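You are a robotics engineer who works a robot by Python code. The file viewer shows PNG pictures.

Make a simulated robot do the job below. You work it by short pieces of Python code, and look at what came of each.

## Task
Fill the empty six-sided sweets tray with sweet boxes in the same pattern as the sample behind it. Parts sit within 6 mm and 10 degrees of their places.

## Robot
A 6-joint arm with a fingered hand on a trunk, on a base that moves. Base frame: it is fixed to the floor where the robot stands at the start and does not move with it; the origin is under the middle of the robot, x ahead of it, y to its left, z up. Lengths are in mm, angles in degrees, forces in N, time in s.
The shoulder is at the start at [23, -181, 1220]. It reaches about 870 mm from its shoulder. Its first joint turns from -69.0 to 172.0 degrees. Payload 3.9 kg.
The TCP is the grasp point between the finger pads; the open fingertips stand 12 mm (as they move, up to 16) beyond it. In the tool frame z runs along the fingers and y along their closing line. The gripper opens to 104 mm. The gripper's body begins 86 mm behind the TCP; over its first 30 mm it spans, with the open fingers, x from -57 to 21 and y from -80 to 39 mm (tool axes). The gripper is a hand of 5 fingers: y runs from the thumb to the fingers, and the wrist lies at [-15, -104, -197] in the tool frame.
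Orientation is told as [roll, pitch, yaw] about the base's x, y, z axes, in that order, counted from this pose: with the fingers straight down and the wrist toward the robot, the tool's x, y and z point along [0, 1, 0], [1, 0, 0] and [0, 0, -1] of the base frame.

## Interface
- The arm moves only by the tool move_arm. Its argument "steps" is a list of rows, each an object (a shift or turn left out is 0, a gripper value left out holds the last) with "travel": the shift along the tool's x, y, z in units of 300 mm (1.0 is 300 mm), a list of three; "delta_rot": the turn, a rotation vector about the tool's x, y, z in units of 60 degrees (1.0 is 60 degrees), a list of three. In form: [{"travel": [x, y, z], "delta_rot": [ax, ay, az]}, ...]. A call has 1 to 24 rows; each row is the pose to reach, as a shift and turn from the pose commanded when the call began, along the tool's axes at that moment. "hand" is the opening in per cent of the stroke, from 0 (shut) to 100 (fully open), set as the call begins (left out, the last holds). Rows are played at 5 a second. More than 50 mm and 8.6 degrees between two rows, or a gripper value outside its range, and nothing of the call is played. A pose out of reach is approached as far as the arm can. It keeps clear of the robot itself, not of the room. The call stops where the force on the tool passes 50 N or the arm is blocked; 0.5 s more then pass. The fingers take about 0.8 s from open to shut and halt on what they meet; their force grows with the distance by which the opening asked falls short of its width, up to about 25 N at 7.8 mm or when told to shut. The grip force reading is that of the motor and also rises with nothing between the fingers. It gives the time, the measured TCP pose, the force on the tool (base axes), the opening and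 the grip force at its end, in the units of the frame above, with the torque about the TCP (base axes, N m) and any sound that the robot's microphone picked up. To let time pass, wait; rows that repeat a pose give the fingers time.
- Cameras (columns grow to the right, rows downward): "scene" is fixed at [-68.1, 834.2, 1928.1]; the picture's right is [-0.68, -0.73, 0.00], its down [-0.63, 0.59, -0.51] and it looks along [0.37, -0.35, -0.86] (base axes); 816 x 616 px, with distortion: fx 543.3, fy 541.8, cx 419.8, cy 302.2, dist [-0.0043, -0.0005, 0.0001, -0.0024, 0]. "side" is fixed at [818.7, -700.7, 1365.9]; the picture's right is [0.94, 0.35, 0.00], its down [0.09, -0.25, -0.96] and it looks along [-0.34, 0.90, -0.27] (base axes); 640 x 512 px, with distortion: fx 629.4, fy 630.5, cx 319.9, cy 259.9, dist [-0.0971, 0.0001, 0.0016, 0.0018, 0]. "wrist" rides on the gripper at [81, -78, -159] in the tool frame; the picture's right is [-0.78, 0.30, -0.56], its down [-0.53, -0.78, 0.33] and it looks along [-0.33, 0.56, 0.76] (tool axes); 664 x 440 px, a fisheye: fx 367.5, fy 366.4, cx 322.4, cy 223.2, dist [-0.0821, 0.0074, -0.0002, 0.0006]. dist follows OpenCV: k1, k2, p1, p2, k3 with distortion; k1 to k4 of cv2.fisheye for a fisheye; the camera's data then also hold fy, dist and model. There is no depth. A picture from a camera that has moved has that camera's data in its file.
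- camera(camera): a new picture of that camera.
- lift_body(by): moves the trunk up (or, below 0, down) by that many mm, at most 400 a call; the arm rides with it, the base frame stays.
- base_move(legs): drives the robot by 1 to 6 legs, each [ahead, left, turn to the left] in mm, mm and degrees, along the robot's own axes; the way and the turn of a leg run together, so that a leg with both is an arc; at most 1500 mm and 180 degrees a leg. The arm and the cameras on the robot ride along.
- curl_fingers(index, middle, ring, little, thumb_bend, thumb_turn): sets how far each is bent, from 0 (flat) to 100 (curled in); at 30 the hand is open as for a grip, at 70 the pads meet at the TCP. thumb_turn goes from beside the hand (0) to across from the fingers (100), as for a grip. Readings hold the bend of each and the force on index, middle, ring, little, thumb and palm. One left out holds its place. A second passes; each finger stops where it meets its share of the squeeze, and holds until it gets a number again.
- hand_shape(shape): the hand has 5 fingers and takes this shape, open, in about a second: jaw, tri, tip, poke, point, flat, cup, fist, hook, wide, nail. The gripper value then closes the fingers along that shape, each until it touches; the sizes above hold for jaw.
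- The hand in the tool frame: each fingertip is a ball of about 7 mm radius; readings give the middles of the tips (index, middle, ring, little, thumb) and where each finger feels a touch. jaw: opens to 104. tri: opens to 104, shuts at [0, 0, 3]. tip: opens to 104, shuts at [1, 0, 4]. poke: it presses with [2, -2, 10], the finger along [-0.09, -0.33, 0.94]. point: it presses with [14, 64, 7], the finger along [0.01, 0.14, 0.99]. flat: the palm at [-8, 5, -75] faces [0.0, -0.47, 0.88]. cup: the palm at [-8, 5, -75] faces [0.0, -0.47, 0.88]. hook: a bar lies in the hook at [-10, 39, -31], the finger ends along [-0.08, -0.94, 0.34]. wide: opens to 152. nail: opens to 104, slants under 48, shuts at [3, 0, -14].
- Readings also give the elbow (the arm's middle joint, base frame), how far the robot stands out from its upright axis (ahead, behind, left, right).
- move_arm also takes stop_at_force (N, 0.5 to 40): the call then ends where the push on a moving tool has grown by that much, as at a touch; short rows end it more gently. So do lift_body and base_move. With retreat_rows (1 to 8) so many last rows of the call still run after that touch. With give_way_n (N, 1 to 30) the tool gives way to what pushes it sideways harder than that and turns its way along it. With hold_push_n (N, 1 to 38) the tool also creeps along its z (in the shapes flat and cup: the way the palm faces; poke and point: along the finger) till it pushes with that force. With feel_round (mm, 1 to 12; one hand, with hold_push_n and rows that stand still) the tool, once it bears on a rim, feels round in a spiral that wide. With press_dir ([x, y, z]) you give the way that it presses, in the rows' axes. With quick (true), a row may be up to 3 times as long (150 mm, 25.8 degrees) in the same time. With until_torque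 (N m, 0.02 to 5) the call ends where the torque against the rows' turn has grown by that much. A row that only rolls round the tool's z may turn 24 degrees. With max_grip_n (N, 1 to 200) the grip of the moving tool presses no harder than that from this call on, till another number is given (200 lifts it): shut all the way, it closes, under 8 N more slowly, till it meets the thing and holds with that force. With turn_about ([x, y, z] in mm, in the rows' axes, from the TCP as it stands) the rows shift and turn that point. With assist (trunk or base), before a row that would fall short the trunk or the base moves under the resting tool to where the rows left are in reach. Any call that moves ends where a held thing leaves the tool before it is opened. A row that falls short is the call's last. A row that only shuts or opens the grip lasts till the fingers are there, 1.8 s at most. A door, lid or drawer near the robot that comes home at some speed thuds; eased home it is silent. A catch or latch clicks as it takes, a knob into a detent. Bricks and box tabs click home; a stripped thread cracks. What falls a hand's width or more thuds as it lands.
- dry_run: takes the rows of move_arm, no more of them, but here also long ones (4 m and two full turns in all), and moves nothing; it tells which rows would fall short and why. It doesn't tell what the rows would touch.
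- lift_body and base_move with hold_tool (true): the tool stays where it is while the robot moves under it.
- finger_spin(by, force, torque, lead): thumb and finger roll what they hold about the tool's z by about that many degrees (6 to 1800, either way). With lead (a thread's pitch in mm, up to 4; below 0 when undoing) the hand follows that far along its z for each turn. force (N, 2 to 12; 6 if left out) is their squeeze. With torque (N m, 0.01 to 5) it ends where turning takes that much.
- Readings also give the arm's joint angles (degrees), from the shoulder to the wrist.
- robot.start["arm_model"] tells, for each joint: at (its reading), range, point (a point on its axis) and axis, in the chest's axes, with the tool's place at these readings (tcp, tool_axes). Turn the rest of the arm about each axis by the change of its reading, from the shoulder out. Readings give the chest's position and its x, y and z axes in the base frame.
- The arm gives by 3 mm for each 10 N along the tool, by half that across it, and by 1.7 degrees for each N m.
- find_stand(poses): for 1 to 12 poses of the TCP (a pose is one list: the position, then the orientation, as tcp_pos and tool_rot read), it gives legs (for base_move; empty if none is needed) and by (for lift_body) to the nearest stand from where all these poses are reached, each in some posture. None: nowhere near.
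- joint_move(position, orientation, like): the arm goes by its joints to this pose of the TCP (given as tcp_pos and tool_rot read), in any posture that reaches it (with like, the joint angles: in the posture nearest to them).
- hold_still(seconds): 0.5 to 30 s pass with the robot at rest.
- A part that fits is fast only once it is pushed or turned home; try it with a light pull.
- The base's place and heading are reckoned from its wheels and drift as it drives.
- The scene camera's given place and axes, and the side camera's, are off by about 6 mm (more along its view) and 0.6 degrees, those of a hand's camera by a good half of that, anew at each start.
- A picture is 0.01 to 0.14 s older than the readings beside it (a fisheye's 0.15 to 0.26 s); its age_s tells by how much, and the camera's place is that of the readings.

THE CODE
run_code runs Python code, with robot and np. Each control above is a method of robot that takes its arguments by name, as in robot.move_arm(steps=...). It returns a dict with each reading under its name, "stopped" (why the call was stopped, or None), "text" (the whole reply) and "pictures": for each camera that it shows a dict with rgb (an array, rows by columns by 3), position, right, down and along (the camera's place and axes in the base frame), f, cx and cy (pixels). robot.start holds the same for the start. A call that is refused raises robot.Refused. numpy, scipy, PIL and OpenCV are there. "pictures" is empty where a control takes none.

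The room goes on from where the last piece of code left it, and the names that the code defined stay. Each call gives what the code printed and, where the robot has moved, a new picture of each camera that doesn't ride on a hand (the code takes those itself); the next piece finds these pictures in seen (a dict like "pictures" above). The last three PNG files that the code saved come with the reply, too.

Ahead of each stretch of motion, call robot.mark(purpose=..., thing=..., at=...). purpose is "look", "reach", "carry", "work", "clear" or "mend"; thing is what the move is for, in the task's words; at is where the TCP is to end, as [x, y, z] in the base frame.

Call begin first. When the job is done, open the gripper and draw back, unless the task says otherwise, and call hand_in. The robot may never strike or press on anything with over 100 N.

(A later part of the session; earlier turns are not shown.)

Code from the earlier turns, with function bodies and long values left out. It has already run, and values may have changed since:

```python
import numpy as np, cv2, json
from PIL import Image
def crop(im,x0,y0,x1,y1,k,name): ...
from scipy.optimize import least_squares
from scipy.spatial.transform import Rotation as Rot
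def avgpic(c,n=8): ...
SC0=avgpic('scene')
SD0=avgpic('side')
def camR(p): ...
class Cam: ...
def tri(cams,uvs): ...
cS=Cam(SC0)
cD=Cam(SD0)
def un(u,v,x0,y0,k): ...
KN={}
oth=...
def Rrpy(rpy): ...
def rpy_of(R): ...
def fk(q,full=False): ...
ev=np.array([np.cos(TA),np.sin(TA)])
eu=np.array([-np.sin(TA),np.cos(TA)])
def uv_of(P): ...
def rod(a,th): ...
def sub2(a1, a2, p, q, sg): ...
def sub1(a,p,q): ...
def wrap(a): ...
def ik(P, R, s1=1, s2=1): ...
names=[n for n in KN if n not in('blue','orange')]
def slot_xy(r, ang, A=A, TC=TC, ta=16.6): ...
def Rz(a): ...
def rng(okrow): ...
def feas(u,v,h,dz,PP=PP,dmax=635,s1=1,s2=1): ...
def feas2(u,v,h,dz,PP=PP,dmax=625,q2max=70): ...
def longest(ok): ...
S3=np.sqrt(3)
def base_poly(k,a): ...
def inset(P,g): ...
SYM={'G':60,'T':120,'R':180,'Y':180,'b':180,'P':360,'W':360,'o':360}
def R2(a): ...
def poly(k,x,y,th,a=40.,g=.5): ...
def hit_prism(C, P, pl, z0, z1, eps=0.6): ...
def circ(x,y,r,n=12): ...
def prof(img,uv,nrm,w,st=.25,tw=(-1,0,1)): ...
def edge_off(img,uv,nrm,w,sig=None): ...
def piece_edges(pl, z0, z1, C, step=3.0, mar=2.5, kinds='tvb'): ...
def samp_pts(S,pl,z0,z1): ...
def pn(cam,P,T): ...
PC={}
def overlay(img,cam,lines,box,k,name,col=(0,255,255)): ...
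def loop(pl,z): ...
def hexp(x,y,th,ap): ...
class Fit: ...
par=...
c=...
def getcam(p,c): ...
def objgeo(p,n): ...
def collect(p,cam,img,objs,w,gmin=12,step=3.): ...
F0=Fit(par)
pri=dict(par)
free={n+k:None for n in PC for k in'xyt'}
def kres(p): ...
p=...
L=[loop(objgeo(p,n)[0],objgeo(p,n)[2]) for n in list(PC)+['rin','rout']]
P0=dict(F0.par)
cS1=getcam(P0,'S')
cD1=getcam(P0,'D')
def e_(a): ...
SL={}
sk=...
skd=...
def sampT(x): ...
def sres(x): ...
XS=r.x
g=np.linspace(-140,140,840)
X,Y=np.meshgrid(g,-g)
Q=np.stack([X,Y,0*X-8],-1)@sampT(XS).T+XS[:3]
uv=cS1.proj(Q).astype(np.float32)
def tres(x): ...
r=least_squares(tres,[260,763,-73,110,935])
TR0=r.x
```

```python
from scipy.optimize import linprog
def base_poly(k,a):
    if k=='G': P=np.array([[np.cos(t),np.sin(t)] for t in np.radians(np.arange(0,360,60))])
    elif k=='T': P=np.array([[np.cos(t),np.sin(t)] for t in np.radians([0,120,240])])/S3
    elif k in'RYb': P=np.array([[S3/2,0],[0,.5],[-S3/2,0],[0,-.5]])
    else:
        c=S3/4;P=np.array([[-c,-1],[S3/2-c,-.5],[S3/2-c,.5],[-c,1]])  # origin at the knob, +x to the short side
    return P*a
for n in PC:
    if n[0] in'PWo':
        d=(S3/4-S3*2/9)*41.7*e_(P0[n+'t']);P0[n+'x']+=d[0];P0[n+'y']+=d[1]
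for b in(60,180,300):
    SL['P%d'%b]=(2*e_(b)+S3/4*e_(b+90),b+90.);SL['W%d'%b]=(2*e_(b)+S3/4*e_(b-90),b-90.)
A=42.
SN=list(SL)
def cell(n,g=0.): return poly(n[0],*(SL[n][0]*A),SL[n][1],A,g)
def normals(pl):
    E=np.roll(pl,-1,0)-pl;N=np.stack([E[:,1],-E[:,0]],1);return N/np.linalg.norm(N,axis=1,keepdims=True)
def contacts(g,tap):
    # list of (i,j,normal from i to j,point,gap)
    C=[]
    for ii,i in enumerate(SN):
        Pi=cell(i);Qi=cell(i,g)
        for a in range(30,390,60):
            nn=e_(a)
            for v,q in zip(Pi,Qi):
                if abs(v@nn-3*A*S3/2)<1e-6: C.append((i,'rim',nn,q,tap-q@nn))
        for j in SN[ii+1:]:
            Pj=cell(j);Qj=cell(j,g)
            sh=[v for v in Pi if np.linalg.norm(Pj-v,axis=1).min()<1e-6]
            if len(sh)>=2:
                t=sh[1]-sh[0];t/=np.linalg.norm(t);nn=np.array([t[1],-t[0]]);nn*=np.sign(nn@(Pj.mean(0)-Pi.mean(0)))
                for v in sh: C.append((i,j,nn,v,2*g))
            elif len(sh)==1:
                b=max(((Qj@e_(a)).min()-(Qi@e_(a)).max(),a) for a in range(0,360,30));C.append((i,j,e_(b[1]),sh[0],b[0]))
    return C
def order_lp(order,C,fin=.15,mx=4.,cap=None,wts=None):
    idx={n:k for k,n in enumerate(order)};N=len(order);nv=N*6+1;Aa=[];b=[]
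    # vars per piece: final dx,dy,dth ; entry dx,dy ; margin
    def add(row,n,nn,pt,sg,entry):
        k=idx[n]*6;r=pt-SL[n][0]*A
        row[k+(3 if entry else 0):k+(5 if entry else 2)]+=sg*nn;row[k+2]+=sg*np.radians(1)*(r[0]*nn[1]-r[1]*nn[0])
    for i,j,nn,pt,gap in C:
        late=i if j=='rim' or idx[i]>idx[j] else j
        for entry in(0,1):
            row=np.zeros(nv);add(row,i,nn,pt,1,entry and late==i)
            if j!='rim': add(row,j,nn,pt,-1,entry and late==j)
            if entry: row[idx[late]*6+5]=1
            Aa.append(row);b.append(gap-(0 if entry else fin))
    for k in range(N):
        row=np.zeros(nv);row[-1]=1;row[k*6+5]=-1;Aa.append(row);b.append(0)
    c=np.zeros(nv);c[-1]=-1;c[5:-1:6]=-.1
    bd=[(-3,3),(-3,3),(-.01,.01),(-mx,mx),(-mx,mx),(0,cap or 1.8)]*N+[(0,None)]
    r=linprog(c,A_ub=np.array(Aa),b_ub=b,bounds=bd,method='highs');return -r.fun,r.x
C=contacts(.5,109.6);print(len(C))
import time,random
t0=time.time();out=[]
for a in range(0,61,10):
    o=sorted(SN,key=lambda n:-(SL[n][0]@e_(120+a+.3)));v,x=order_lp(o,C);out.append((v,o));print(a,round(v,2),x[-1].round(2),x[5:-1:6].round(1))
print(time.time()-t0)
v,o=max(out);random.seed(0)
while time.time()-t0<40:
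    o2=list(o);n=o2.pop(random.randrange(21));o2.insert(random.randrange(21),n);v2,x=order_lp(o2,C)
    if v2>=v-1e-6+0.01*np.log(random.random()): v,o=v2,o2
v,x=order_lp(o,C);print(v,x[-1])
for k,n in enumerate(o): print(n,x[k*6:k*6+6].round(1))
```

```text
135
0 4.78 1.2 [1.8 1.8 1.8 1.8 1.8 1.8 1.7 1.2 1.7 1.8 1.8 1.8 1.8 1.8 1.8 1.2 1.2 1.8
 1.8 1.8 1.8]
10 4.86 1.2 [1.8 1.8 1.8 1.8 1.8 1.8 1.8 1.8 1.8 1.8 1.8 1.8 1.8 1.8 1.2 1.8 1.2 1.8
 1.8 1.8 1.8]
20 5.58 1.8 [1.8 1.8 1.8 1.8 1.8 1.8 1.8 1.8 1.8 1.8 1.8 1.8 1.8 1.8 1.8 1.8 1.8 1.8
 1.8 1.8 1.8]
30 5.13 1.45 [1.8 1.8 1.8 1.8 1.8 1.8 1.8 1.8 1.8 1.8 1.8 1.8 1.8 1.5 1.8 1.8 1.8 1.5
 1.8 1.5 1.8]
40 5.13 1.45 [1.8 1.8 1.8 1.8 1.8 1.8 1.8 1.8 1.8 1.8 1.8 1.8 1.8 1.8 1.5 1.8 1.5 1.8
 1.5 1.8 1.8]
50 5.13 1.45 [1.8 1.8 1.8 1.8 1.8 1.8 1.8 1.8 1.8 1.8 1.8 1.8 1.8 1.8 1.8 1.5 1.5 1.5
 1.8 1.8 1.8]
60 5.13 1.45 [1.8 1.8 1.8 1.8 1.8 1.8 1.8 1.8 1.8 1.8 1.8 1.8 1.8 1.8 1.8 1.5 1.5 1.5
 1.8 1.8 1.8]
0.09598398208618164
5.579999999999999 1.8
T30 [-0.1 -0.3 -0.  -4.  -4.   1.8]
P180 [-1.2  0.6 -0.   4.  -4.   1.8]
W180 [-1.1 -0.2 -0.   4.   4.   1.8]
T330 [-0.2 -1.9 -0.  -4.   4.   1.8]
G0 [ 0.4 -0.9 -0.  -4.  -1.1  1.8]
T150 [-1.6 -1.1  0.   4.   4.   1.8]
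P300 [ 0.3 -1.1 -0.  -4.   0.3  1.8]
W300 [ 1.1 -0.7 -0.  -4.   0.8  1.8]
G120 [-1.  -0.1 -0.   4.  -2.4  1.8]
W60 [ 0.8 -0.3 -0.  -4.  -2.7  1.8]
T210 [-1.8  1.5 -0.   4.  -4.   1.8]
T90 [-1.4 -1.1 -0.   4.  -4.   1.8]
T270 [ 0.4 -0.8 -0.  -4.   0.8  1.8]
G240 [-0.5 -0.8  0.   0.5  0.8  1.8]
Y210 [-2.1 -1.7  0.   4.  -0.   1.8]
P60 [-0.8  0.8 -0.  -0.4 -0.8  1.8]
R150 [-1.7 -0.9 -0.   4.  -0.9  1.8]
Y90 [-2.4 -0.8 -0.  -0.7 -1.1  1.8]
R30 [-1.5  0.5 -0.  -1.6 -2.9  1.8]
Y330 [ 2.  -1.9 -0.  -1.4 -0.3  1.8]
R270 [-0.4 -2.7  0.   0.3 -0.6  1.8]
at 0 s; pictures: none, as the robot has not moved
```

```python
from scipy.optimize import linear_sum_assignment
ORD=sorted(SN,key=lambda n:-(SL[n][0]@e_(140.3)));print(ORD)
TX,TY,TTH=TR0[:3]
def slot_w(n): return np.array([TX,TY])+R2(TTH)@(SL[n][0]*A),SL[n][1]+TTH
yaws=np.arange(-120,200,5.);Ry=np.array([Rrpy([0,0,y]) for y in yaws])
PK=np.array([[P0[n+'x'],P0[n+'y'],952] for n in names]);PS=np.array([list(slot_w(n)[0])+[950] for n in ORD])
def knob_ok(k):
    n=ORD[k];ok=np.ones(len(yaws),bool)
    for m in ORD[:k]:
        d=slot_w(m)[0]-slot_w(n)[0]
        for sg in(1,-1):
            tip=sg*20*np.stack([np.cos(np.radians(yaws)),np.sin(np.radians(yaws))],1);ok&=np.linalg.norm(tip-d,axis=1)>7+6.5+2.5
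    return ok
KO=np.array([knob_ok(k) for k in range(21)])
def quality(st,PPx):
    ok,q,d,el=feas(*st,PPx,640);ok2,q2,d2,_=feas(*st,PPx+[0,0,50],640)
    m=np.minimum.reduce([(q[...,1]+23)/1.,(76-np.maximum(q[...,1],q2[...,1]))/1.5,(640-d)/2.5,(144-q2[...,3]),(115-np.abs(q2[...,5])),(el[...,2]-990)/3,(q[...,0]+66),(164-np.abs(q[...,4]))])
    return np.where(ok&ok2,m,-1)
wallok=np.ones((21,len(yaws)),bool)
for i,n in enumerate(names):
    if uv_of(PK[i])[1]>750: wallok[i]=(yaws>=-15)&(yaws<=75)
def plan(T,Bs,mmin=5,verbose=False):
    qs=np.where(KO,quality(T,PS),-1);qp=[np.where(wallok,quality(b,PK),-1) for b in [T]+Bs]
    tot=0;out={}
    for kd in'GTRYPW':
        I=[i for i,n in enumerate(names) if n[0]==kd];J_=[j for j,n in enumerate(ORD) if n[0]==kd];M=np.full((len(I),len(J_)),1e3);inf={}
        for a,i in enumerate(I):
            for b,j in enumerate(J_):
                d0=slot_w(ORD[j])[1]-P0[names[i]+'t']
                for D in d0+SYM[kd]*np.arange(-12,12):
                    if not -60<D<200: continue
                    qq=np.interp(yaws+D,yaws,qs[j],-1,-1)
                    for si,qb in enumerate(qp):
                        m=np.minimum(qb[i],qq);y=np.argmax(m)
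                        if m[y]<mmin: continue
                        dh=0 if si==0 else T[2]-Bs[si-1][2]
                        c=(si>0)*(3+dh/30)+12/min(m[y],15)+abs(D-(dh*.4+45))/100
                        if c<M[a,b]: M[a,b]=c;inf[a,b]=(names[i],si,yaws[y],round(D),round(m[y]))
        ra,rb=linear_sum_assignment(M);tot+=M[ra,rb].sum()
        for a,b in zip(ra,rb): out[ORD[J_[b]]]=inf.get((a,b))
    return tot,out
res=[]
for u in range(270,480,30):
  for v in(0,-25,-50):
    for h in(50,55,60,65,70):
        tot,out=plan((u,v,h,120),[(u,v,h-30,120)]);res.append((round(tot,1),u,v,h,sum(o is not None and o[1]>0 for o in out.values())))
res.sort();print(res[:12])
_,u,v,h,_=res[0];tot,out=plan((u,v,h,120),[(u,v,h-30,120)])
for n in ORD: print(n,out[n])
```

```text
['T150', 'G120', 'W180', 'T90', 'P180', 'R150', 'T210', 'P60', 'Y90', 'Y210', 'W60', 'R30', 'G240', 'R270', 'T30', 'Y330', 'T270', 'G0', 'W300', 'P300', 'T330']
[(np.float64(60.8), 330, -50, 55, 5), (np.float64(62.5), 330, -50, 60, 7), (np.float64(66.0), 300, -25, 60, 7), (np.float64(66.4), 330, -25, 60, 8), (np.float64(73.8), 270, -25, 65, 10), (np.float64(76.2), 300, -25, 65, 11), (np.float64(78.5), 300, 0, 65, 10), (np.float64(88.9), 330, 0, 65, 14), (np.float64(92.2), 360, 0, 65, 14), (np.float64(93.9), 300, 0, 70, 14), (np.float64(100.7), 330, 0, 70, 16), (np.float64(1062.2), 390, -25, 55, 6)]
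T150 ('T4', 0, np.float64(35.0), 30, 7)
G120 ('G1', 0, np.float64(-85.0), 130, 6)
W180 ('W3', 0, np.float64(95.0), -3, 8)
T90 ('T2', 0, np.float64(-45.0), 73, 9)
P180 ('P2', 1, np.float64(-5.0), 113, 8)
R150 ('R1', 0, np.float64(0.0), 67, 6)
T210 ('T6', 0, np.float64(115.0), 8, 7)
P60 ('P1', 1, np.float64(-30.0), 142, 5)
Y90 ('Y2', 0, np.float64(125.0), -30, 6)
Y210 ('Y3', 0, np.float64(165.0), -47, 11)
W60 ('W2', 0, np.float64(125.0), -4, 10)
R30 ('R2', 0, np.float64(0.0), 65, 9)
G240 ('G3', 0, np.float64(105.0), 42, 9)
R270 ('R3', 0, np.float64(60.0), 61, 13)
T30 ('T5', 0, np.float64(80.0), 43, 15)
Y330 ('Y1', 1, np.float64(-20.0), 131, 15)
T270 ('T3', 0, np.float64(-5.0), 138, 6)
G0 ('G2', 0, np.float64(15.0), 52, 12)
W300 ('W1', 0, np.float64(-10.0), 116, 5)
P300 ('P3', 1, np.float64(80.0), 13, 9)
T330 ('T1', 1, np.float64(50.0), 38, 13)
at 0 s; pictures: none, as the robot has not moved
```

```python
def show(r,keys=('stopped','time_s','tcp_pos','tool_rot','ft_force','gripper_width','grasp_force','joint angles')):
    print({k:r.get(k) for k in keys})
robot.mark(purpose='reach',thing='green six-sided sweet box',at=[471,-340,1190])
r=robot.lift_body(by=125);print(r['text']);LAST=r
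```

```text
time_s: 2.1
tcp_pos: [470.1, -339.2, 1188.7]
tool_rot: [0.1, 0.2, 0.0]
ft_force: [0.0, 0.1, 0.2]
ft_torque: [-0.01, 0.01, 0.05]
gripper_width: 103.5
grasp_force: 0.0
shape: jaw
bend: [30.0, 30.0, 30.0, 30.0, 30.0, 97.0]
finger forces: [0.1, 0.0, 0.0, 0.1, 0.0, 0.1]
fingertips: [[6.3, 58.1, 3.1], [-10.5, 58.7, 4.0], [-28.8, 59.4, -0.4], [-42.9, 57.3, -19.0], [-0.3, -58.8, 1.9]]
joint angles: [32.4, 35.2, 0.0, 122.5, 38.2, -111.9, 19.4]
elbow: [180.8, -372.5, 1133.7]
trunk travel left (down, up): [-450.0, 7.0]
robot x, y, heading: [2.7, 0.9, 0.0]
stands out: [547.0, 284.0, 284.0, 450.0]
chest position: [-28.0, -3.8, 1346.8]
chest axes: [[1.0, 0.0, -0.0011], [0.0, 1.0, 0.0032], [0.0011, -0.0032, 1.0]]
at 2 s; pictures: scene, side
```

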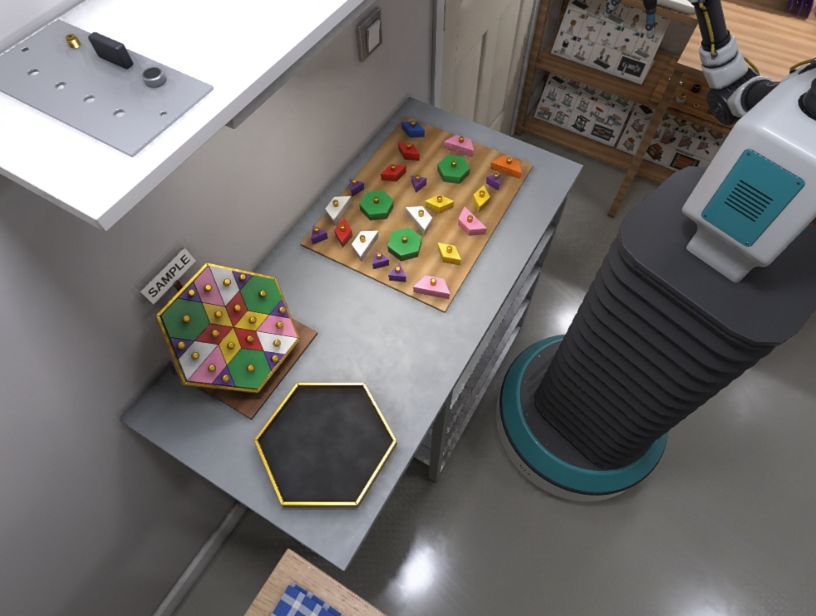

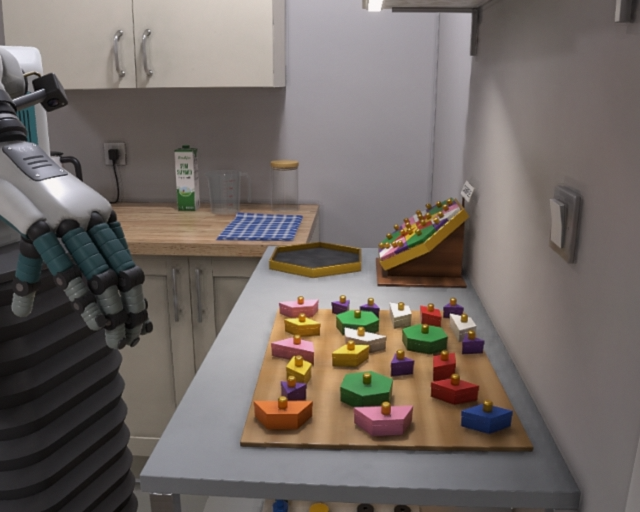

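```python
Cax=np.array(LAST['chest axes']).T;Cp=np.array(LAST['chest position'])
ORD=['G120','T150','T90','W180','P180','R150','T210','P60','Y90','Y210','W60','R30','G240','R270','T30','Y330','T270','G0','W300','P300','T330']
print(order_lp(ORD,C)[1][5:-1:6].round(1))
PS=np.array([list(slot_w(n)[0])+[950] for n in ORD]);KO=np.array([knob_ok(k) for k in range(21)])
res=[]
for u in range(280,420,20):
  for v in(-10,-25,-40,-55):
    for h in(52,56,60,64):
        tot,out=plan((u,v,h,0),[(u,v,h-20,0),(u,v,h-35,0)]);res.append((round(float(tot),1),u,v,h,sum(o is not None and o[1]>0 for o in out.values())))
res.sort();print(res[:12])
_,u,v,h,_=res[0];tot,out=plan((u,v,h,0),[(u,v,h-20,0),(u,v,h-35,0)])
def rowto(cur_p,cur_R,p,R):
    return {'travel':list(map(float,cur_R.T@(np.array(p)-cur_p)/300)),'delta_rot':list(map(float,np.degrees(Rot.from_matrix(cur_R.T@R).as_rotvec())/60))}
def dry_at(st,P,yaw):
    b=st[0]*eu+st[1]*ev;Pn=Rz(-st[2])@(np.array(P)-[b[0],b[1],0])+[2.7,.9,0]
    return robot.dry_run(steps=[rowto(np.array(LAST['tcp_pos']),Rrpy(LAST['tool_rot']),Pn,Rrpy([0,0,yaw-st[2]]))])
for j,n in enumerate(ORD):
    o=out[n];print(n,o,dry_at((u,v,h),PS[j],o[2]+o[3])['text'][:200].replace('\n',' '))
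```

```text
[1.8 1.8 1.8 1.8 1.8 1.8 1.8 1.8 1.8 1.8 1.8 1.8 1.8 1.8 1.8 1.8 1.8 1.8
 1.8 1.8 1.8]
[(58.4, 340, -40, 56, 5), (60.3, 320, -25, 60, 6), (60.8, 340, -40, 60, 7), (60.9, 360, -25, 56, 6), (61.6, 320, -40, 60, 7), (61.7, 340, -25, 60, 7), (62.0, 380, -25, 56, 6), (64.0, 320, -10, 60, 6), (64.4, 360, -25, 60, 8), (66.8, 340, -10, 60, 8), (66.9, 300, -40, 64, 9), (67.7, 360, -10, 60, 8)]
G120 ('G1', 0, np.float64(-90.0), 130, 7) every row is in reach fingertips at the last pose, as now bent (base frame): [[738.0, -99.0, 950.0], [734.0, -116.0, 949.0], [729.0, -132.0, 953.0], [723.0, -146.0, 972.0], [624.0, -73.0, 951.0]]
T150 ('T4', 0, np.float64(35.0), 30, 7) every row is in reach fingertips at the last pose, as now bent (base frame): [[744.0, -26.0, 950.0], [748.0, -43.0, 949.0], [751.0, -59.0, 953.0], [751.0, -75.0, 972.0], [630.0, -50.0, 951.0]]
T90 ('T2', 0, np.float64(-50.0), 73, 9) every row is in reach fingertips at the last pose, as now bent (base frame): [[725.0, -163.0, 951.0], [716.0, -178.0, 950.0], [707.0, -192.0, 954.0], [697.0, -204.0, 973.0], [623.0, -105.0, 951.0]]
W180 ('W3', 0, np.float64(95.0), -3, 9) every row is in reach fingertips at the last pose, as now bent (base frame): [[708.0, 17.0, 950.0], [718.0, 4.0, 949.0], [728.0, -10.0, 953.0], [736.0, -23.0, 972.0], [617.0, -57.0, 951.0]]
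P180 ('P2', 1, np.float64(-5.0), 113, 9) every row is in reach fingertips at the last pose, as now bent (base frame): [[667.0, 50.0, 950.0], [681.0, 41.0, 949.0], [694.0, 30.0, 953.0], [705.0, 19.0, 972.0], [600.0, -46.0, 951.0]]
R150 ('R1', 0, np.float64(-5.0), 67, 6) would fall short: row 1 (row 1: the arm would meet the robot's body; short by 88.0 mm and 2.0 degrees; no clear posture reaches the last pose from here; it does with the base 0.0 mm ahead and 100.0 to
T210 ('T6', 0, np.float64(115.0), 8, 8) every row is in reach fingertips at the last pose, as now bent (base frame): [[630.0, 76.0, 950.0], [646.0, 70.0, 949.0], [661.0, 63.0, 953.0], [674.0, 56.0, 972.0], [589.0, -34.0, 951.0]]
P60 ('P1', 1, np.float64(-30.0), 142, 6) every row is in reach fingertips at the last pose, as now bent (base frame): [[672.0, -96.0, 950.0], [687.0, -105.0, 949.0], [701.0, -114.0, 953.0], [712.0, -124.0, 972.0], [612.0, -197.0, 951.0]]
Y90 ('Y2', 0, np.float64(125.0), -30, 5) every row is in reach fingertips at the last pose, as now bent (base frame): [[667.0, -58.0, 950.0], [678.0, -70.0, 949.0], [689.0, -83.0, 953.0], [697.0, -96.0, 972.0], [580.0, -136.0, 951.0]]
Y210 ('Y3', 0, np.float64(170.0), -47, 9) every row is in reach fingertips at the last pose, as now bent (base frame): [[620.0, 16.0, 950.0], [636.0, 10.0, 949.0], [652.0, 3.0, 953.0], [665.0, -4.0, 972.0], [580.0, -94.0, 951.0]]
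W60 ('W2', 0, np.float64(125.0), -4, 10) every row is in reach fingertips at the last pose, as now bent (base frame): [[630.0, -106.0, 950.0], [646.0, -112.0, 949.0], [661.0, -119.0, 953.0], [674.0, -127.0, 972.0], [586.0, -214.0, 951.0]]
R30 ('R2', 0, np.float64(-10.0), 65, 8) would fall short: row 1 (row 1: the arm would meet the robot's body; short by 64.0 mm and 0.0 degrees; no clear posture reaches the last pose from here; it does with the base 71.0 mm ahead and 71.0 to
G240 ('G3', 0, np.float64(110.0), 42, 8) every row is in reach fingertips at the last pose, as now bent (base frame): [[555.0, 60.0, 949.0], [572.0, 62.0, 948.0], [589.0, 64.0, 953.0], [604.0, 64.0, 972.0], [573.0, -56.0, 951.0]]
R270 ('R3', 0, np.float64(60.0), 61, 14) every row is in reach fingertips at the last pose, as now bent (base frame): [[588.0, 2.0, 950.0], [604.0, -4.0, 949.0], [619.0, -11.0, 953.0], [632.0, -20.0, 972.0], [544.0, -107.0, 951.0]]
T30 ('T1', 1, np.float64(-55.0), 98, 12) every row is in reach fingertips at the last pose, as now bent (base frame): [[640.0, -179.0, 950.0], [637.0, -196.0, 949.0], [634.0, -212.0, 953.0], [628.0, -226.0, 972.0], [525.0, -158.0, 951.0]]
Y330 ('Y1', 1, np.float64(-35.0), 131, 15) every row is in reach fingertips at the last pose, as now bent (base frame): [[604.0, -47.0, 950.0], [616.0, -60.0, 949.0], [627.0, -73.0, 953.0], [635.0, -85.0, 972.0], [518.0, -127.0, 951.0]]
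T270 ('T5', 0, np.float64(80.0), 43, 8) would fall short: row 1 (row 1: the arm would meet the robot's body; short by 79.0 mm and 12.0 degrees; another posture of the arm reaches the last pose; with assist the robot looks for a place from w
G0 ('G2', 0, np.float64(10.0), 52, 12) would fall short: row 1 (row 1: the arm would meet the robot's body; short by 31.0 mm and 1.0 degrees; no clear posture reaches the last pose from here; it does with the base 71.0 mm ahead and 71.0 to
W300 ('W1', 0, np.float64(-10.0), 116, 6) would fall short: row 1 (row 1: the arm would meet the robot's body; short by 78.0 mm and 10.0 degrees; another posture of the arm reaches the last pose; with assist the robot looks for a place from w
P300 ('P3', 1, np.float64(90.0), 13, 12) would fall short: row 1 (row 1: the arm would meet the robot's body; short by 28.0 mm and 4.0 degrees; another posture of the arm reaches the last pose; with assist the robot looks for a place from wh
T330 ('T3', 0, np.float64(0.0), 78, 6) would fall short: row 1 (row 1: the arm would meet the robot's body; short by 56.0 mm and 4.0 degrees; another posture of the arm reaches the last pose; with assist the robot looks for a place from wh
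at 2 s; pictures: scene, side
```

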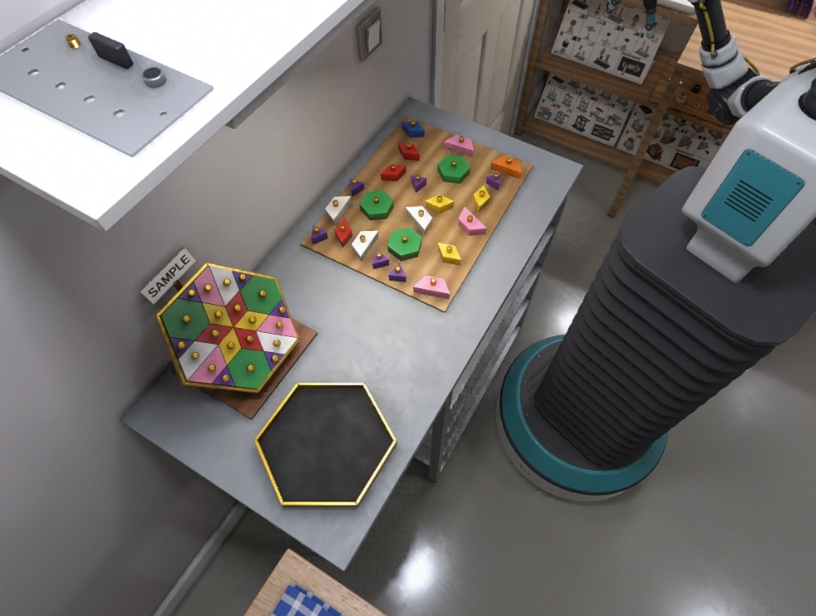

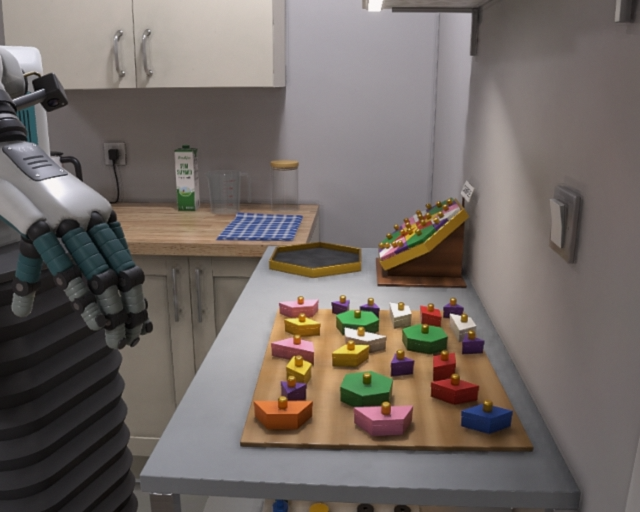

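```python
t0=time.time();DR=[];rs=np.random.RandomState(0)
cp=np.array(LAST['tcp_pos']);cR=Rrpy(LAST['tool_rot'])
while time.time()-t0<45 and len(DR)<260:
    P=np.array([rs.uniform(380,760),rs.uniform(-330,60),952]);y=rs.uniform(-50,90);R=Rrpy([0,0,y])
    q,ok,d,el=ik(((P-Cp)@Cax)[None],(Cax.T@R)[None])
    if not ok[0] or d[0]>635 or not -22<q[0,1]<12: continue
    t=robot.dry_run(steps=[rowto(cp,cR,P,R)])['text'];DR.append((t.startswith('every'),q[0],el[0],d[0],y,t[:90]))
print(len(DR),time.time()-t0)
import matplotlib;matplotlib.use('Agg');import matplotlib.pyplot as plt
fig,axx=plt.subplots(1,2,figsize=(13,6));c=['g' if d[0] else 'r' for d in DR]
axx[0].scatter([d[1][0] for d in DR],[d[1][1] for d in DR],c=c);axx[0].set_xlabel('q1');axx[0].set_ylabel('q2');axx[0].grid()
axx[1].scatter([d[2][0] for d in DR],[d[2][1] for d in DR],c=c);axx[1].grid();plt.savefig('a.png');plt.close()
```

```text
165 45.18401312828064
Traceback (most recent call last):
  File "code16", line 10, in <module>
    import matplotlib;matplotlib.use('Agg');import matplotlib.pyplot as plt
    ^^^^^^^^^^^^^^^^^
ModuleNotFoundError: No module named 'matplotlib'
at 2 s; pictures: scene, side
```

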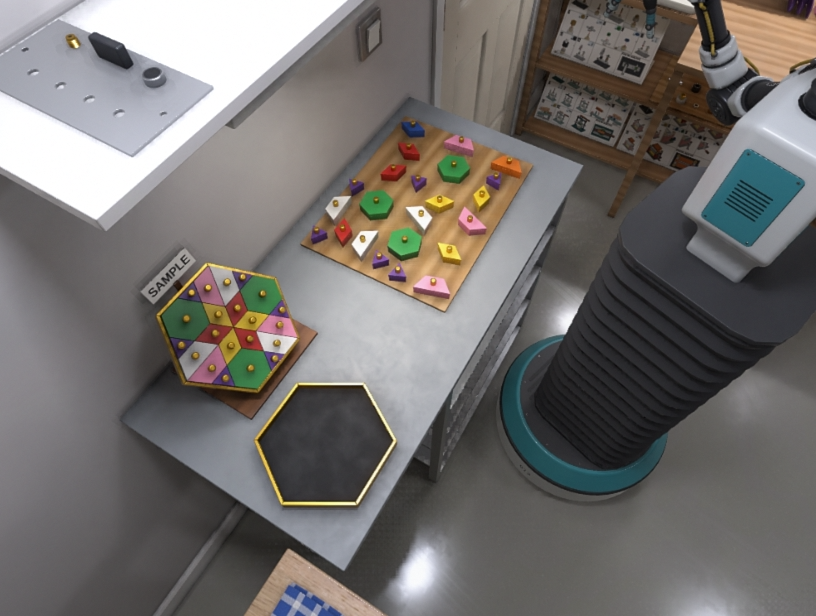

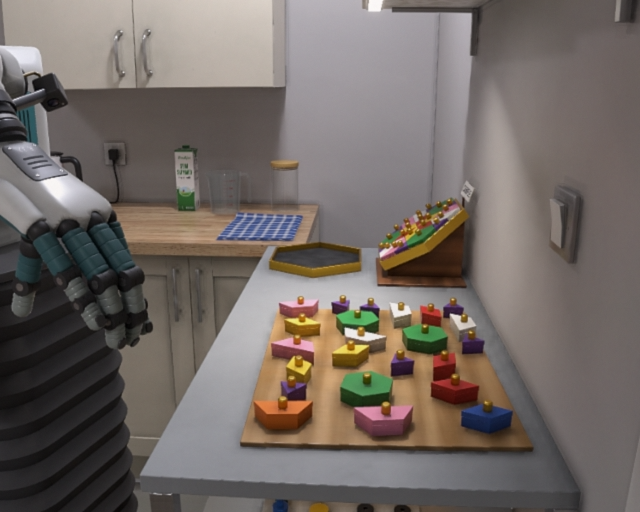

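```python
def scat(xs,ys,cs,step):
    im=np.full((600,600,3),255,np.uint8);xs=np.array(xs);ys=np.array(ys);x0,x1,y0,y1=xs.min(),xs.max(),ys.min(),ys.max()
    f=lambda x,y:(int(40+(x-x0)/(x1-x0)*540),int(560-(y-y0)/(y1-y0)*540))
    for t in np.arange(np.ceil(x0/step)*step,x1,step): cv2.line(im,f(t,y0),f(t,y1),(210,)*3);cv2.putText(im,'%d'%t,(f(t,y0)[0]-10,585),0,.4,(0,0,0))
    for t in np.arange(np.ceil(y0/step)*step,y1,step): cv2.line(im,f(x0,t),f(x1,t),(210,)*3);cv2.putText(im,'%d'%t,(2,f(x0,t)[1]),0,.4,(0,0,0))
    for x,y,c in zip(xs,ys,cs): cv2.circle(im,f(x,y),4,(0,160,0) if c else (220,0,0),-1)
    return im
c=[d[0] for d in DR]
Image.fromarray(np.hstack([scat([d[1][0] for d in DR],[d[1][1] for d in DR],c,10),scat([d[2][0] for d in DR],[d[2][1] for d in DR],c,25)])).save('a.png')
```

```text
at 2 s; pictures: a.png
```

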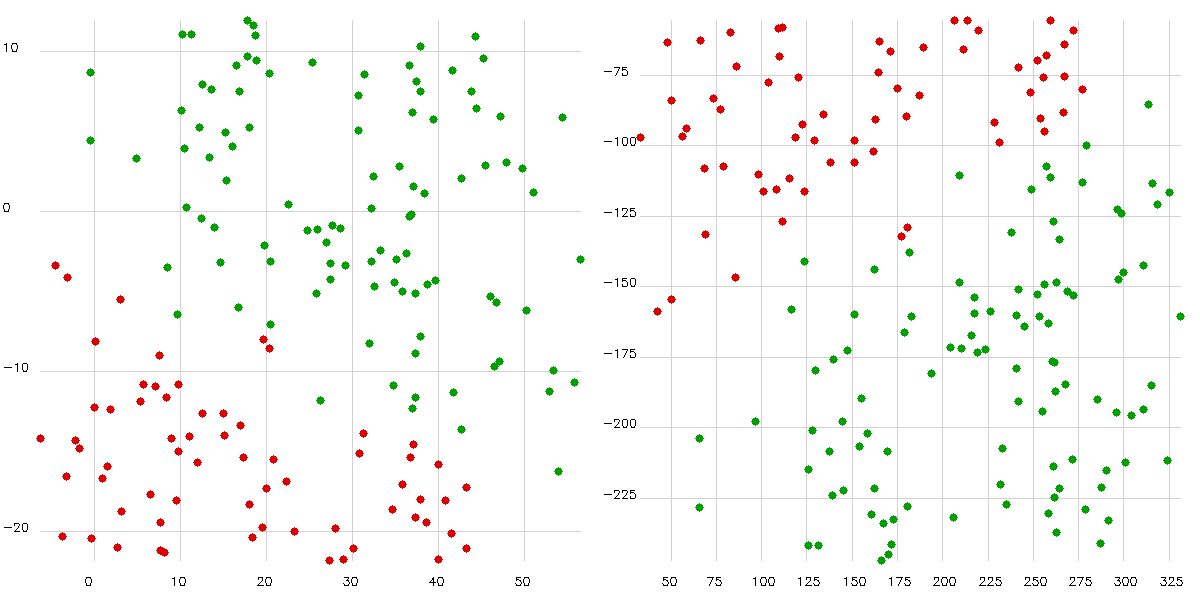

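```python
def q2min(q1): return np.interp(q1,[-30,-5,10,20,30,45],[5,-1,-6,-7,-11,-13])
def quality(st,PPx):
    ok,q,d,el=feas(*st,PPx,640);ok2,q2,d2,_=feas(*st,PPx+[0,0,50],640)
    m=np.minimum.reduce([(q[...,1]-q2min(q[...,0]))*1.3,(q2[...,1]-q2min(q2[...,0]))*1.3,(76-np.maximum(q[...,1],q2[...,1]))/1.5,(640-d)/2.5,(144-q2[...,3]),(115-np.abs(q2[...,5])),(el[...,2]-990)/3,(q[...,0]+66),(164-np.abs(q[...,4]))])
    return np.where(ok&ok2,m,-1)
res=[];t0=time.time()
for u in range(280,500,30):
  for v in(-10,-35,-60):
    for h in(56,62,68,74):
        tot,out=plan((u,v,h,0),[(u,v,h-25,0),(u,v,h-42,0)]);res.append((round(float(tot),1),u,v,h,sum(o is not None and o[1]>0 for o in out.values())))
res.sort();print(res[:12],time.time()-t0)
_,u,v,h,_=res[0];tot,out=plan((u,v,h,0),[(u,v,h-25,0),(u,v,h-42,0)])
qs=quality((u,v,h,0),PS)
for j,n in enumerate(ORD): print(n,out[n],rng(qs[j]>=5))
```

```text
[(98.9, 310, -10, 74, 17), (102.0, 340, -10, 74, 18), (106.9, 370, -10, 74, 19), (1068.9, 310, -60, 68, 9), (1069.6, 340, -60, 68, 9), (1074.7, 340, -35, 68, 10), (1075.5, 280, -60, 74, 11), (1075.8, 280, -35, 68, 10), (1080.7, 280, -10, 68, 11), (1081.8, 280, -35, 74, 12), (1084.3, 310, -10, 68, 12), (1084.5, 310, -35, 74, 13)] 7.268813610076904
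G120 ('G1', 2, np.float64(0.0), 70, 20) [(-10, 130)]
T150 ('T1', 2, np.float64(-35.0), 98, 11) [(35, 120)]
T90 ('T2', 1, np.float64(-35.0), 73, 16) [(-20, 130)]
W180 ('W3', 1, np.float64(95.0), -3, 16) [(60, 135)]
P180 ('P2', 2, np.float64(20.0), 113, 16) [(80, 145)]
R150 ('R3', 0, np.float64(-35.0), 121, 11) [(55, 155)]
T210 ('T5', 0, np.float64(170.0), -17, 8) [(95, 155)]
P60 ('P1', 2, np.float64(-30.0), 142, 22) [(-10, 145)]
Y90 ('Y1', 2, np.float64(-10.0), 71, 13) [(35, 160)]
Y210 ('Y2', 2, np.float64(30.0), 90, 20) [(80, 170)]
W60 ('W2', 1, np.float64(125.0), -4, 17) [(0, 160)]
R30 ('R1', 1, np.float64(-25.0), 127, 16) [(50, 160)]
G240 ('G3', 1, np.float64(90.0), 42, 14) [(110, 160)]
R270 ('R2', 1, np.float64(-10.0), 125, 18) [(85, 155)]
T30 ('T4', 0, np.float64(0.0), 30, 10) [(5, 160)]
Y330 ('Y3', 2, np.float64(50.0), 73, 18) [(65, 155)]
T270 ('T6', 0, np.float64(195.0), -52, 7) [(115, 145)]
G0 ('G2', 1, np.float64(65.0), 52, 19) [(45, 155)]
W300 ('W1', 1, np.float64(-10.0), 116, 7) [(100, 145)]
P300 ('P3', 1, np.float64(105.0), 13, 15) [(85, 150)]
T330 ('T3', 1, np.float64(10.0), 78, 11) [(70, 155)]
at 2 s; pictures: none, as the robot has not moved
```

```python
import itertools
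HS=np.arange(24,85,4.)
def tables(u,v,PKx,PSx,th_p,th_s,todo_s,todo_p,KOx,wall,mmin=7):
    qp=np.array([np.where(wall,quality((u,v,h,0),PKx),-1) for h in HS]);qs=np.array([np.where(KOx,quality((u,v,h,0),PSx),-1) for h in HS])
    T={}
    dH=HS[None,:]-HS[:,None];turn=np.where(dH==0,0,1+np.abs(dH)/40)
    for j in todo_s:
        for i in todo_p:
            kd=ORD[j][0]
            if names[i][0]!=kd: continue
            best=np.full((len(HS),len(HS)),1e3);arg=np.zeros((len(HS),len(HS),3))
            for D in th_s[j]-th_p[i]+SYM[kd]*np.arange(-12,12):
                if not -60<D<190: continue
                qq=np.array([np.interp(yaws+D,yaws,qs[h,j],-1,-1) for h in range(len(HS))])
                m=np.minimum(qp[:,i][:,None,:],qq[None,:,:]);m2=np.minimum(m,15)-np.abs(yaws+D-100)/60;y=m2.argmax(2);mm=np.take_along_axis(m,y[...,None],2)[...,0]
                c=np.where(mm>=mmin,8/np.clip(mm,1,15)+np.abs(D-dH-10)/80+np.abs(yaws[y]+D-100)/150,1e3)+turn
                b=c<best;best[b]=c[b];arg[b]=np.stack([yaws[y],0*mm+D,mm],-1)[b]
            T[j,i]=(best,arg)
    return T,turn
def dp(T,turn,asg,h0=None):
    V=np.zeros(len(HS)) if h0 is None else np.where(np.abs(HS-h0)<2,0,1e3);bk=[]
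    for j,i in asg:
        A1=V[:,None]+turn;a1=A1.argmin(0);V=A1.min(0);A2=V[:,None]+T[j,i][0];a2=A2.argmin(0);V=A2.min(0);bk.append((a1,a2))
    h=V.argmin();c=V[h];path=[]
    for (a1,a2),(j,i) in zip(bk[::-1],asg[::-1]):
        hp=a2[h];path.append((ORD[j],names[i],HS[hp],HS[h])+tuple(T[j,i][1][hp,h].round()));h=a1[hp]
    return c,path[::-1]
def anneal(T,turn,todo_s,todo_p,n=1500,h0=None):
    pool=list(todo_p);asg=[]
    for j in todo_s:
        i=[i for i in pool if names[i][0]==ORD[j][0]][0];pool.remove(i);asg.append((j,i))
    c=dp(T,turn,asg,h0)[0];best=(c,asg);prs=[(a,b) for a in range(len(asg)) for b in range(a) if ORD[asg[a][0]][0]==ORD[asg[b][0]][0]]
    for it in range(n if prs else 0):
        a,b=random.choice(prs);a2=list(asg);a2[a]=(asg[a][0],asg[b][1]);a2[b]=(asg[b][0],asg[a][1]);c2=dp(T,turn,a2,h0)[0]
        if c2<c-.6*(1-it/n)*np.log(random.random()): c,asg=c2,a2
        if c<best[0]: best=(c,asg)
    return dp(T,turn,best[1],h0)
thp=[P0[n+'t'] for n in names];ths=[slot_w(n)[1] for n in ORD];res=[];t0=time.time()
for u in(270,310,350,390):
    for v in(-10,-35,-60):
        T,turn=tables(u,v,PK,PS,thp,ths,range(21),range(21),KO,wallok);c,path=anneal(T,turn,range(21),range(21),800)
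        hs=np.ravel([[p[2],p[3]] for p in path]);res.append((c,u,v,path));print(u,v,round(c,1),(np.diff(hs)!=0).sum(),np.abs(np.diff(hs)).sum())
print(time.time()-t0)
c,u,v,path=min(res,key=lambda r:r[0])
for p_ in path: print([x if isinstance(x,str) else float(x) for x in p_])
```

```text
270 -10 69.4 26 488.0
270 -35 63.6 20 384.0
270 -60 60.8 17 344.0
310 -10 64.0 19 360.0
310 -35 59.8 15 332.0
310 -60 1051.4 15 332.0
350 -10 67.6 22 452.0
350 -35 1055.5 16 360.0
350 -60 2046.6 13 320.0
390 -10 67.8 22 480.0
390 -35 1056.4 18 340.0
390 -60 3045.3 15 336.0
11.491930961608887
['G120', 'G1', 36.0, 68.0, 10.0, 70.0, 15.0]
['T150', 'T4', 68.0, 68.0, 50.0, 30.0, 13.0]
['T90', 'T1', 28.0, 64.0, 55.0, 38.0, 11.0]
['W180', 'W3', 64.0, 64.0, 100.0, -3.0, 8.0]
['P180', 'P2', 40.0, 68.0, -5.0, 113.0, 11.0]
['R150', 'R2', 68.0, 68.0, -65.0, 185.0, 8.0]
['T210', 'T5', 68.0, 68.0, 145.0, -17.0, 11.0]
['P60', 'P1', 40.0, 68.0, -30.0, 142.0, 14.0]
['Y90', 'Y2', 56.0, 56.0, 135.0, -30.0, 7.0]
['Y210', 'Y3', 56.0, 64.0, 165.0, -47.0, 11.0]
['W60', 'W2', 56.0, 56.0, 120.0, -4.0, 9.0]
['R30', 'R1', 56.0, 68.0, -30.0, 127.0, 10.0]
['G240', 'G3', 68.0, 68.0, 165.0, -18.0, 9.0]
['R270', 'R3', 68.0, 68.0, 80.0, 61.0, 9.0]
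['T30', 'T2', 48.0, 48.0, -15.0, 133.0, 8.0]
['Y330', 'Y1', 48.0, 72.0, 150.0, -49.0, 8.0]
['T270', 'T6', 72.0, 72.0, 175.0, -52.0, 10.0]
['G0', 'G2', 72.0, 72.0, -60.0, 112.0, 8.0]
['W300', 'W1', 72.0, 72.0, -15.0, 116.0, 9.0]
['P300', 'P3', 52.0, 64.0, 110.0, 13.0, 10.0]
['T330', 'T3', 64.0, 64.0, 25.0, 78.0, 9.0]
at 2 s; pictures: none, as the robot has not moved
```

```python
b=310*eu-35*ev;print(b)
robot.mark(purpose='reach',thing='green six-sided sweet box',at=[457,289,1189])
r=robot.base_move(legs=[[float(b[0]-2.7),float(b[1]-.9),0],[0,0,36]]);print(r['text'])
r=robot.hand_shape(shape='tip');print(r['text']);LAST=r
W1=avgpic('wrist',4);crop(W1['rgb'],0,0,664,440,2,'a.png')
```

```text
[-122.104684    287.08090523]
time_s: 6.3
tcp_pos: [455.7, 272.7, 1190.2]
tool_rot: [0.0, 0.1, 35.2]
ft_force: [1.3, -1.0, -0.3]
ft_torque: [-0.02, -0.02, 0.01]
gripper_width: 103.5
grasp_force: 0.0
shape: jaw
bend: [30.0, 30.0, 30.0, 30.0, 30.0, 97.0]
finger forces: [0.0, 0.0, 0.0, 0.0, 0.0, 0.0]
fingertips: [[6.3, 58.1, 3.1], [-10.5, 58.7, 4.0], [-28.8, 59.4, -0.4], [-42.9, 57.3, -19.0], [-0.3, -58.8, 1.9]]
joint angles: [32.8, 35.0, 0.0, 122.4, 38.0, -112.2, 19.3]
elbow: [235.8, 80.3, 1136.7]
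trunk travel left (down, up): [-450.0, 7.0]
robot x, y, heading: [-120.7, 279.4, 35.3]
stands out: [547.0, 284.0, 284.0, 449.0]
chest position: [-146.5, 259.2, 1346.8]
chest axes: [[0.8177, 0.5756, -0.0009], [-0.5756, 0.8177, 0.0032], [0.0026, -0.0021, 1.0]]
time_s: 7.2
tcp_pos: [455.8, 272.7, 1190.2]
tool_rot: [0.0, 0.1, 35.1]
ft_force: [-0.1, 0.8, -0.4]
ft_torque: [0.01, 0.0, 0.01]
gripper_width: 97.5
grasp_force: 0.1
shape: tip
bend: [31.0, 90.0, 92.0, 92.0, 30.0, 97.0]
finger forces: [0.1, 0.1, 0.0, 0.0, 0.0, 0.0]
fingertips: [[0.4, 58.1, 1.9], [-10.0, -2.0, -43.1], [-25.5, -6.8, -49.3], [-36.4, -8.3, -55.6], [-0.3, -58.8, 1.9]]
joint angles: [32.8, 35.0, 0.0, 122.4, 38.0, -112.2, 19.3]
elbow: [235.8, 80.3, 1136.7]
trunk travel left (down, up): [-450.0, 7.0]
robot x, y, heading: [-120.6, 279.4, 35.3]
stands out: [538.0, 284.0, 284.0, 449.0]
chest position: [-146.3, 259.5, 1346.8]
chest axes: [[0.8181, 0.5751, -0.0011], [-0.5751, 0.8181, 0.0031], [0.0027, -0.0019, 1.0]]
at 7 s; pictures: scene, side, a.png
```

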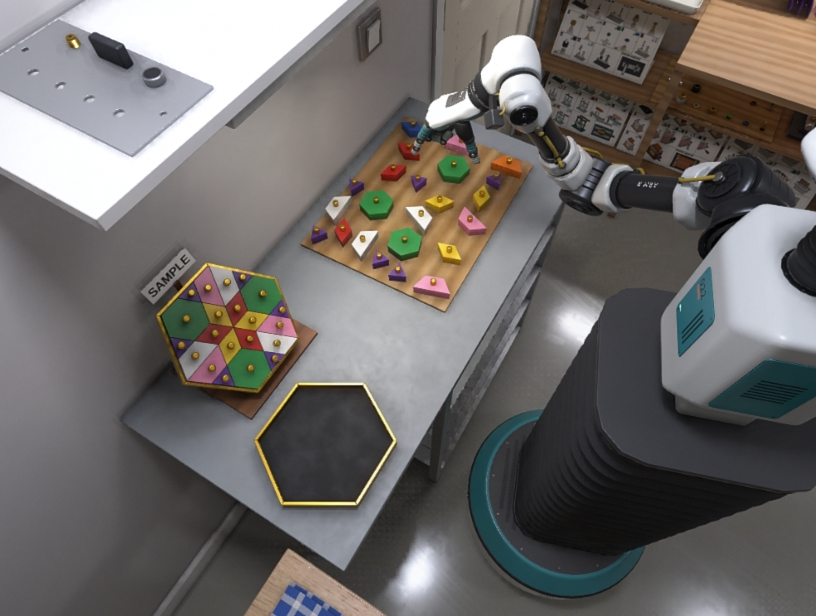

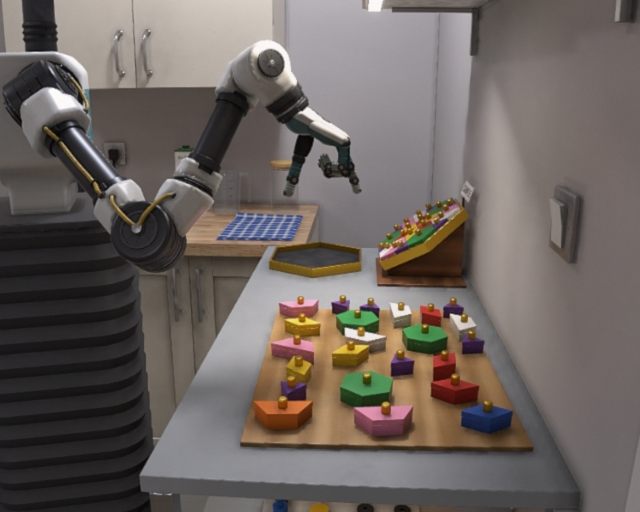

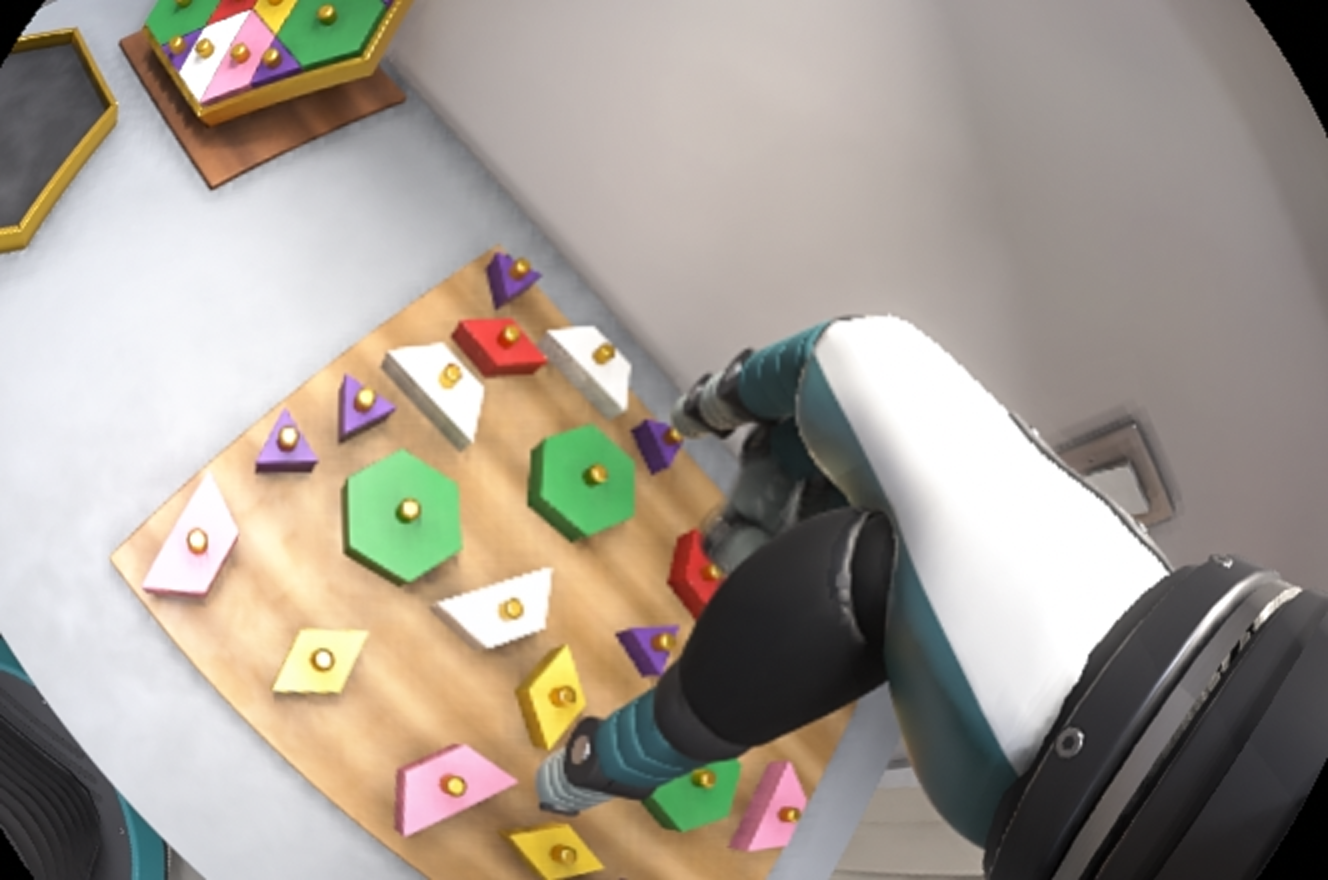

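```python
def tool_of(r): return np.array(r['tcp_pos'],float),Rrpy(r['tool_rot'])
cw=Cam(W1);tp_,tR=tool_of(LAST);print('cam in tool',tR.T@(cw.t-tp_),cw.R@tR)
def polymask(polys,k=2):
    m=np.zeros((440,664),np.uint8)
    for q in polys: cv2.fillPoly(m,[np.round(np.array(q)/k).astype(np.int32)],1)
    return m
yy,xx=np.mgrid[:440,:664];VIG=(np.hypot(xx-322.4,yy-223.2)>352)|(xx<5)|(yy<5)|(xx>658)|(yy>434)
M_open=polymask([[(665,420),(690,380),(740,342),(830,310),(900,308),(1030,420),(1170,555),(1328,560),(1328,880),(975,880),(880,690),(730,765),(650,805),(570,822),(530,800),(535,755),(580,708),(650,685),(700,590),(695,520),(730,450),(680,445)]])|VIG
def solve_pose(cam,getobs,ws,x0=None,sg=(1,1,1,15,15,15),fs=.25):
    x=np.zeros(6) if x0 is None else np.array(x0,float);sg=np.array(sg,float)
    for w in ws:
        P,uv,nr=getobs(cam.adj(x),w)
        F=lambda x:((cam.adj(x).proj(P)-uv)*nr).sum(1)
        r=F(x);J=np.stack([(F(x+.01*np.eye(6)[i])-r)/.01 for i in range(6)],1);dx=np.zeros(6);f=max(fs,w/4)
        for _ in range(8):
            rr=r+J@dx;W=1/(1+(rr/(2*f))**2)/f**2/3;H=J.T@(J*W[:,None])+np.diag(1/sg**2);dx=-np.linalg.solve(H,J.T@(W*r)+(x)/sg**2)
        x=x+dx
    return x,F(x),np.sqrt(np.diag(np.linalg.inv(H)))
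def board_obs(p,img,mask,objs):
    def g(cam,w):
        o=collect(p,cam,img,objs,w);P=np.concatenate([samp_pts(S,*objgeo(p,n))[0] for n,S,_,_ in o]);uv=np.concatenate([a[2] for a in o]);nr=np.concatenate([a[3] for a in o])
        i=np.round(uv).astype(int);ok=(i[:,0]>=0)&(i[:,0]<664)&(i[:,1]>=0)&(i[:,1]<440);ok[ok]=mask[i[ok,1],i[ok,0]]==0
        return P[ok],uv[ok],nr[ok]
    return g
kw={'P3':(198,541),'T6':(288,437),'T5':(366,399),'W3':(451,374),'R3':(510,335),'T4':(520,268),'W1':(604,354),'G2':(598,475),'G3':(409,510),'Y3':(323,659),'W2':(512,608),'Y2':(564,695),'P2':(455,786),'Y1':(564,854),'G1':(704,778),'P1':(790,815),'T2':(665,641)}
r=least_squares(lambda x:np.r_[np.ravel([cw.adj(x).proj([P0[n+'x'],P0[n+'y'],P0['zb']+P0['h']+8])-un(*kw[n],0,0,2) for n in kw])],np.zeros(6));print(r.x.round(2),np.std(r.fun))
x,rr,sd_=solve_pose(cw,board_obs(P0,W1['rgbf'],M_open,list(PC)),(2,1.5,1),r.x);print(x.round(2),np.median(abs(rr)),len(rr),sd_.round(2))
cw1=cw.adj(x);print(cw1.t-cw.t,np.degrees(Rot.from_matrix(cw1.R.T@cw.R).as_rotvec()))
P0.update(tx=TR0[0],ty=TR0[1],tth=TR0[2],tap=109.6,tw=5,zr=TR0[4])
L=[loop(objgeo(P0,n)[0],objgeo(P0,n)[2]) for n in list(PC)+['rin','rout']]
overlay(W1['rgb'],cw1,L,(0,0,420,440),3,'a.png',(0,0,255));crop(W1['rgb'],140,110,350,300,6,'b.png');crop(W1['rgb'],0,0,220,135,6,'c.png')
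```

```text
cam in tool [  82.22738044  -79.01424611 -158.66233585] [[-0.77721682  0.29574596 -0.55539927]
 [-0.53402534 -0.77685466  0.33363719]
 [-0.33279266  0.55590572  0.76172034]]
[-0.15  0.24  0.12 -1.97 -2.48  2.38] 0.3691406184092994
[-0.04  0.46  0.04  0.21 -3.18  3.22] 0.21295884155393163 1516 [0.03 0.03 0.01 0.29 0.22 0.09]
[ 3.26865998  2.86541572 -1.27978682] [0.15497847 0.38821279 0.21084402]
at 7 s; pictures: a.png, b.png, c.png
```

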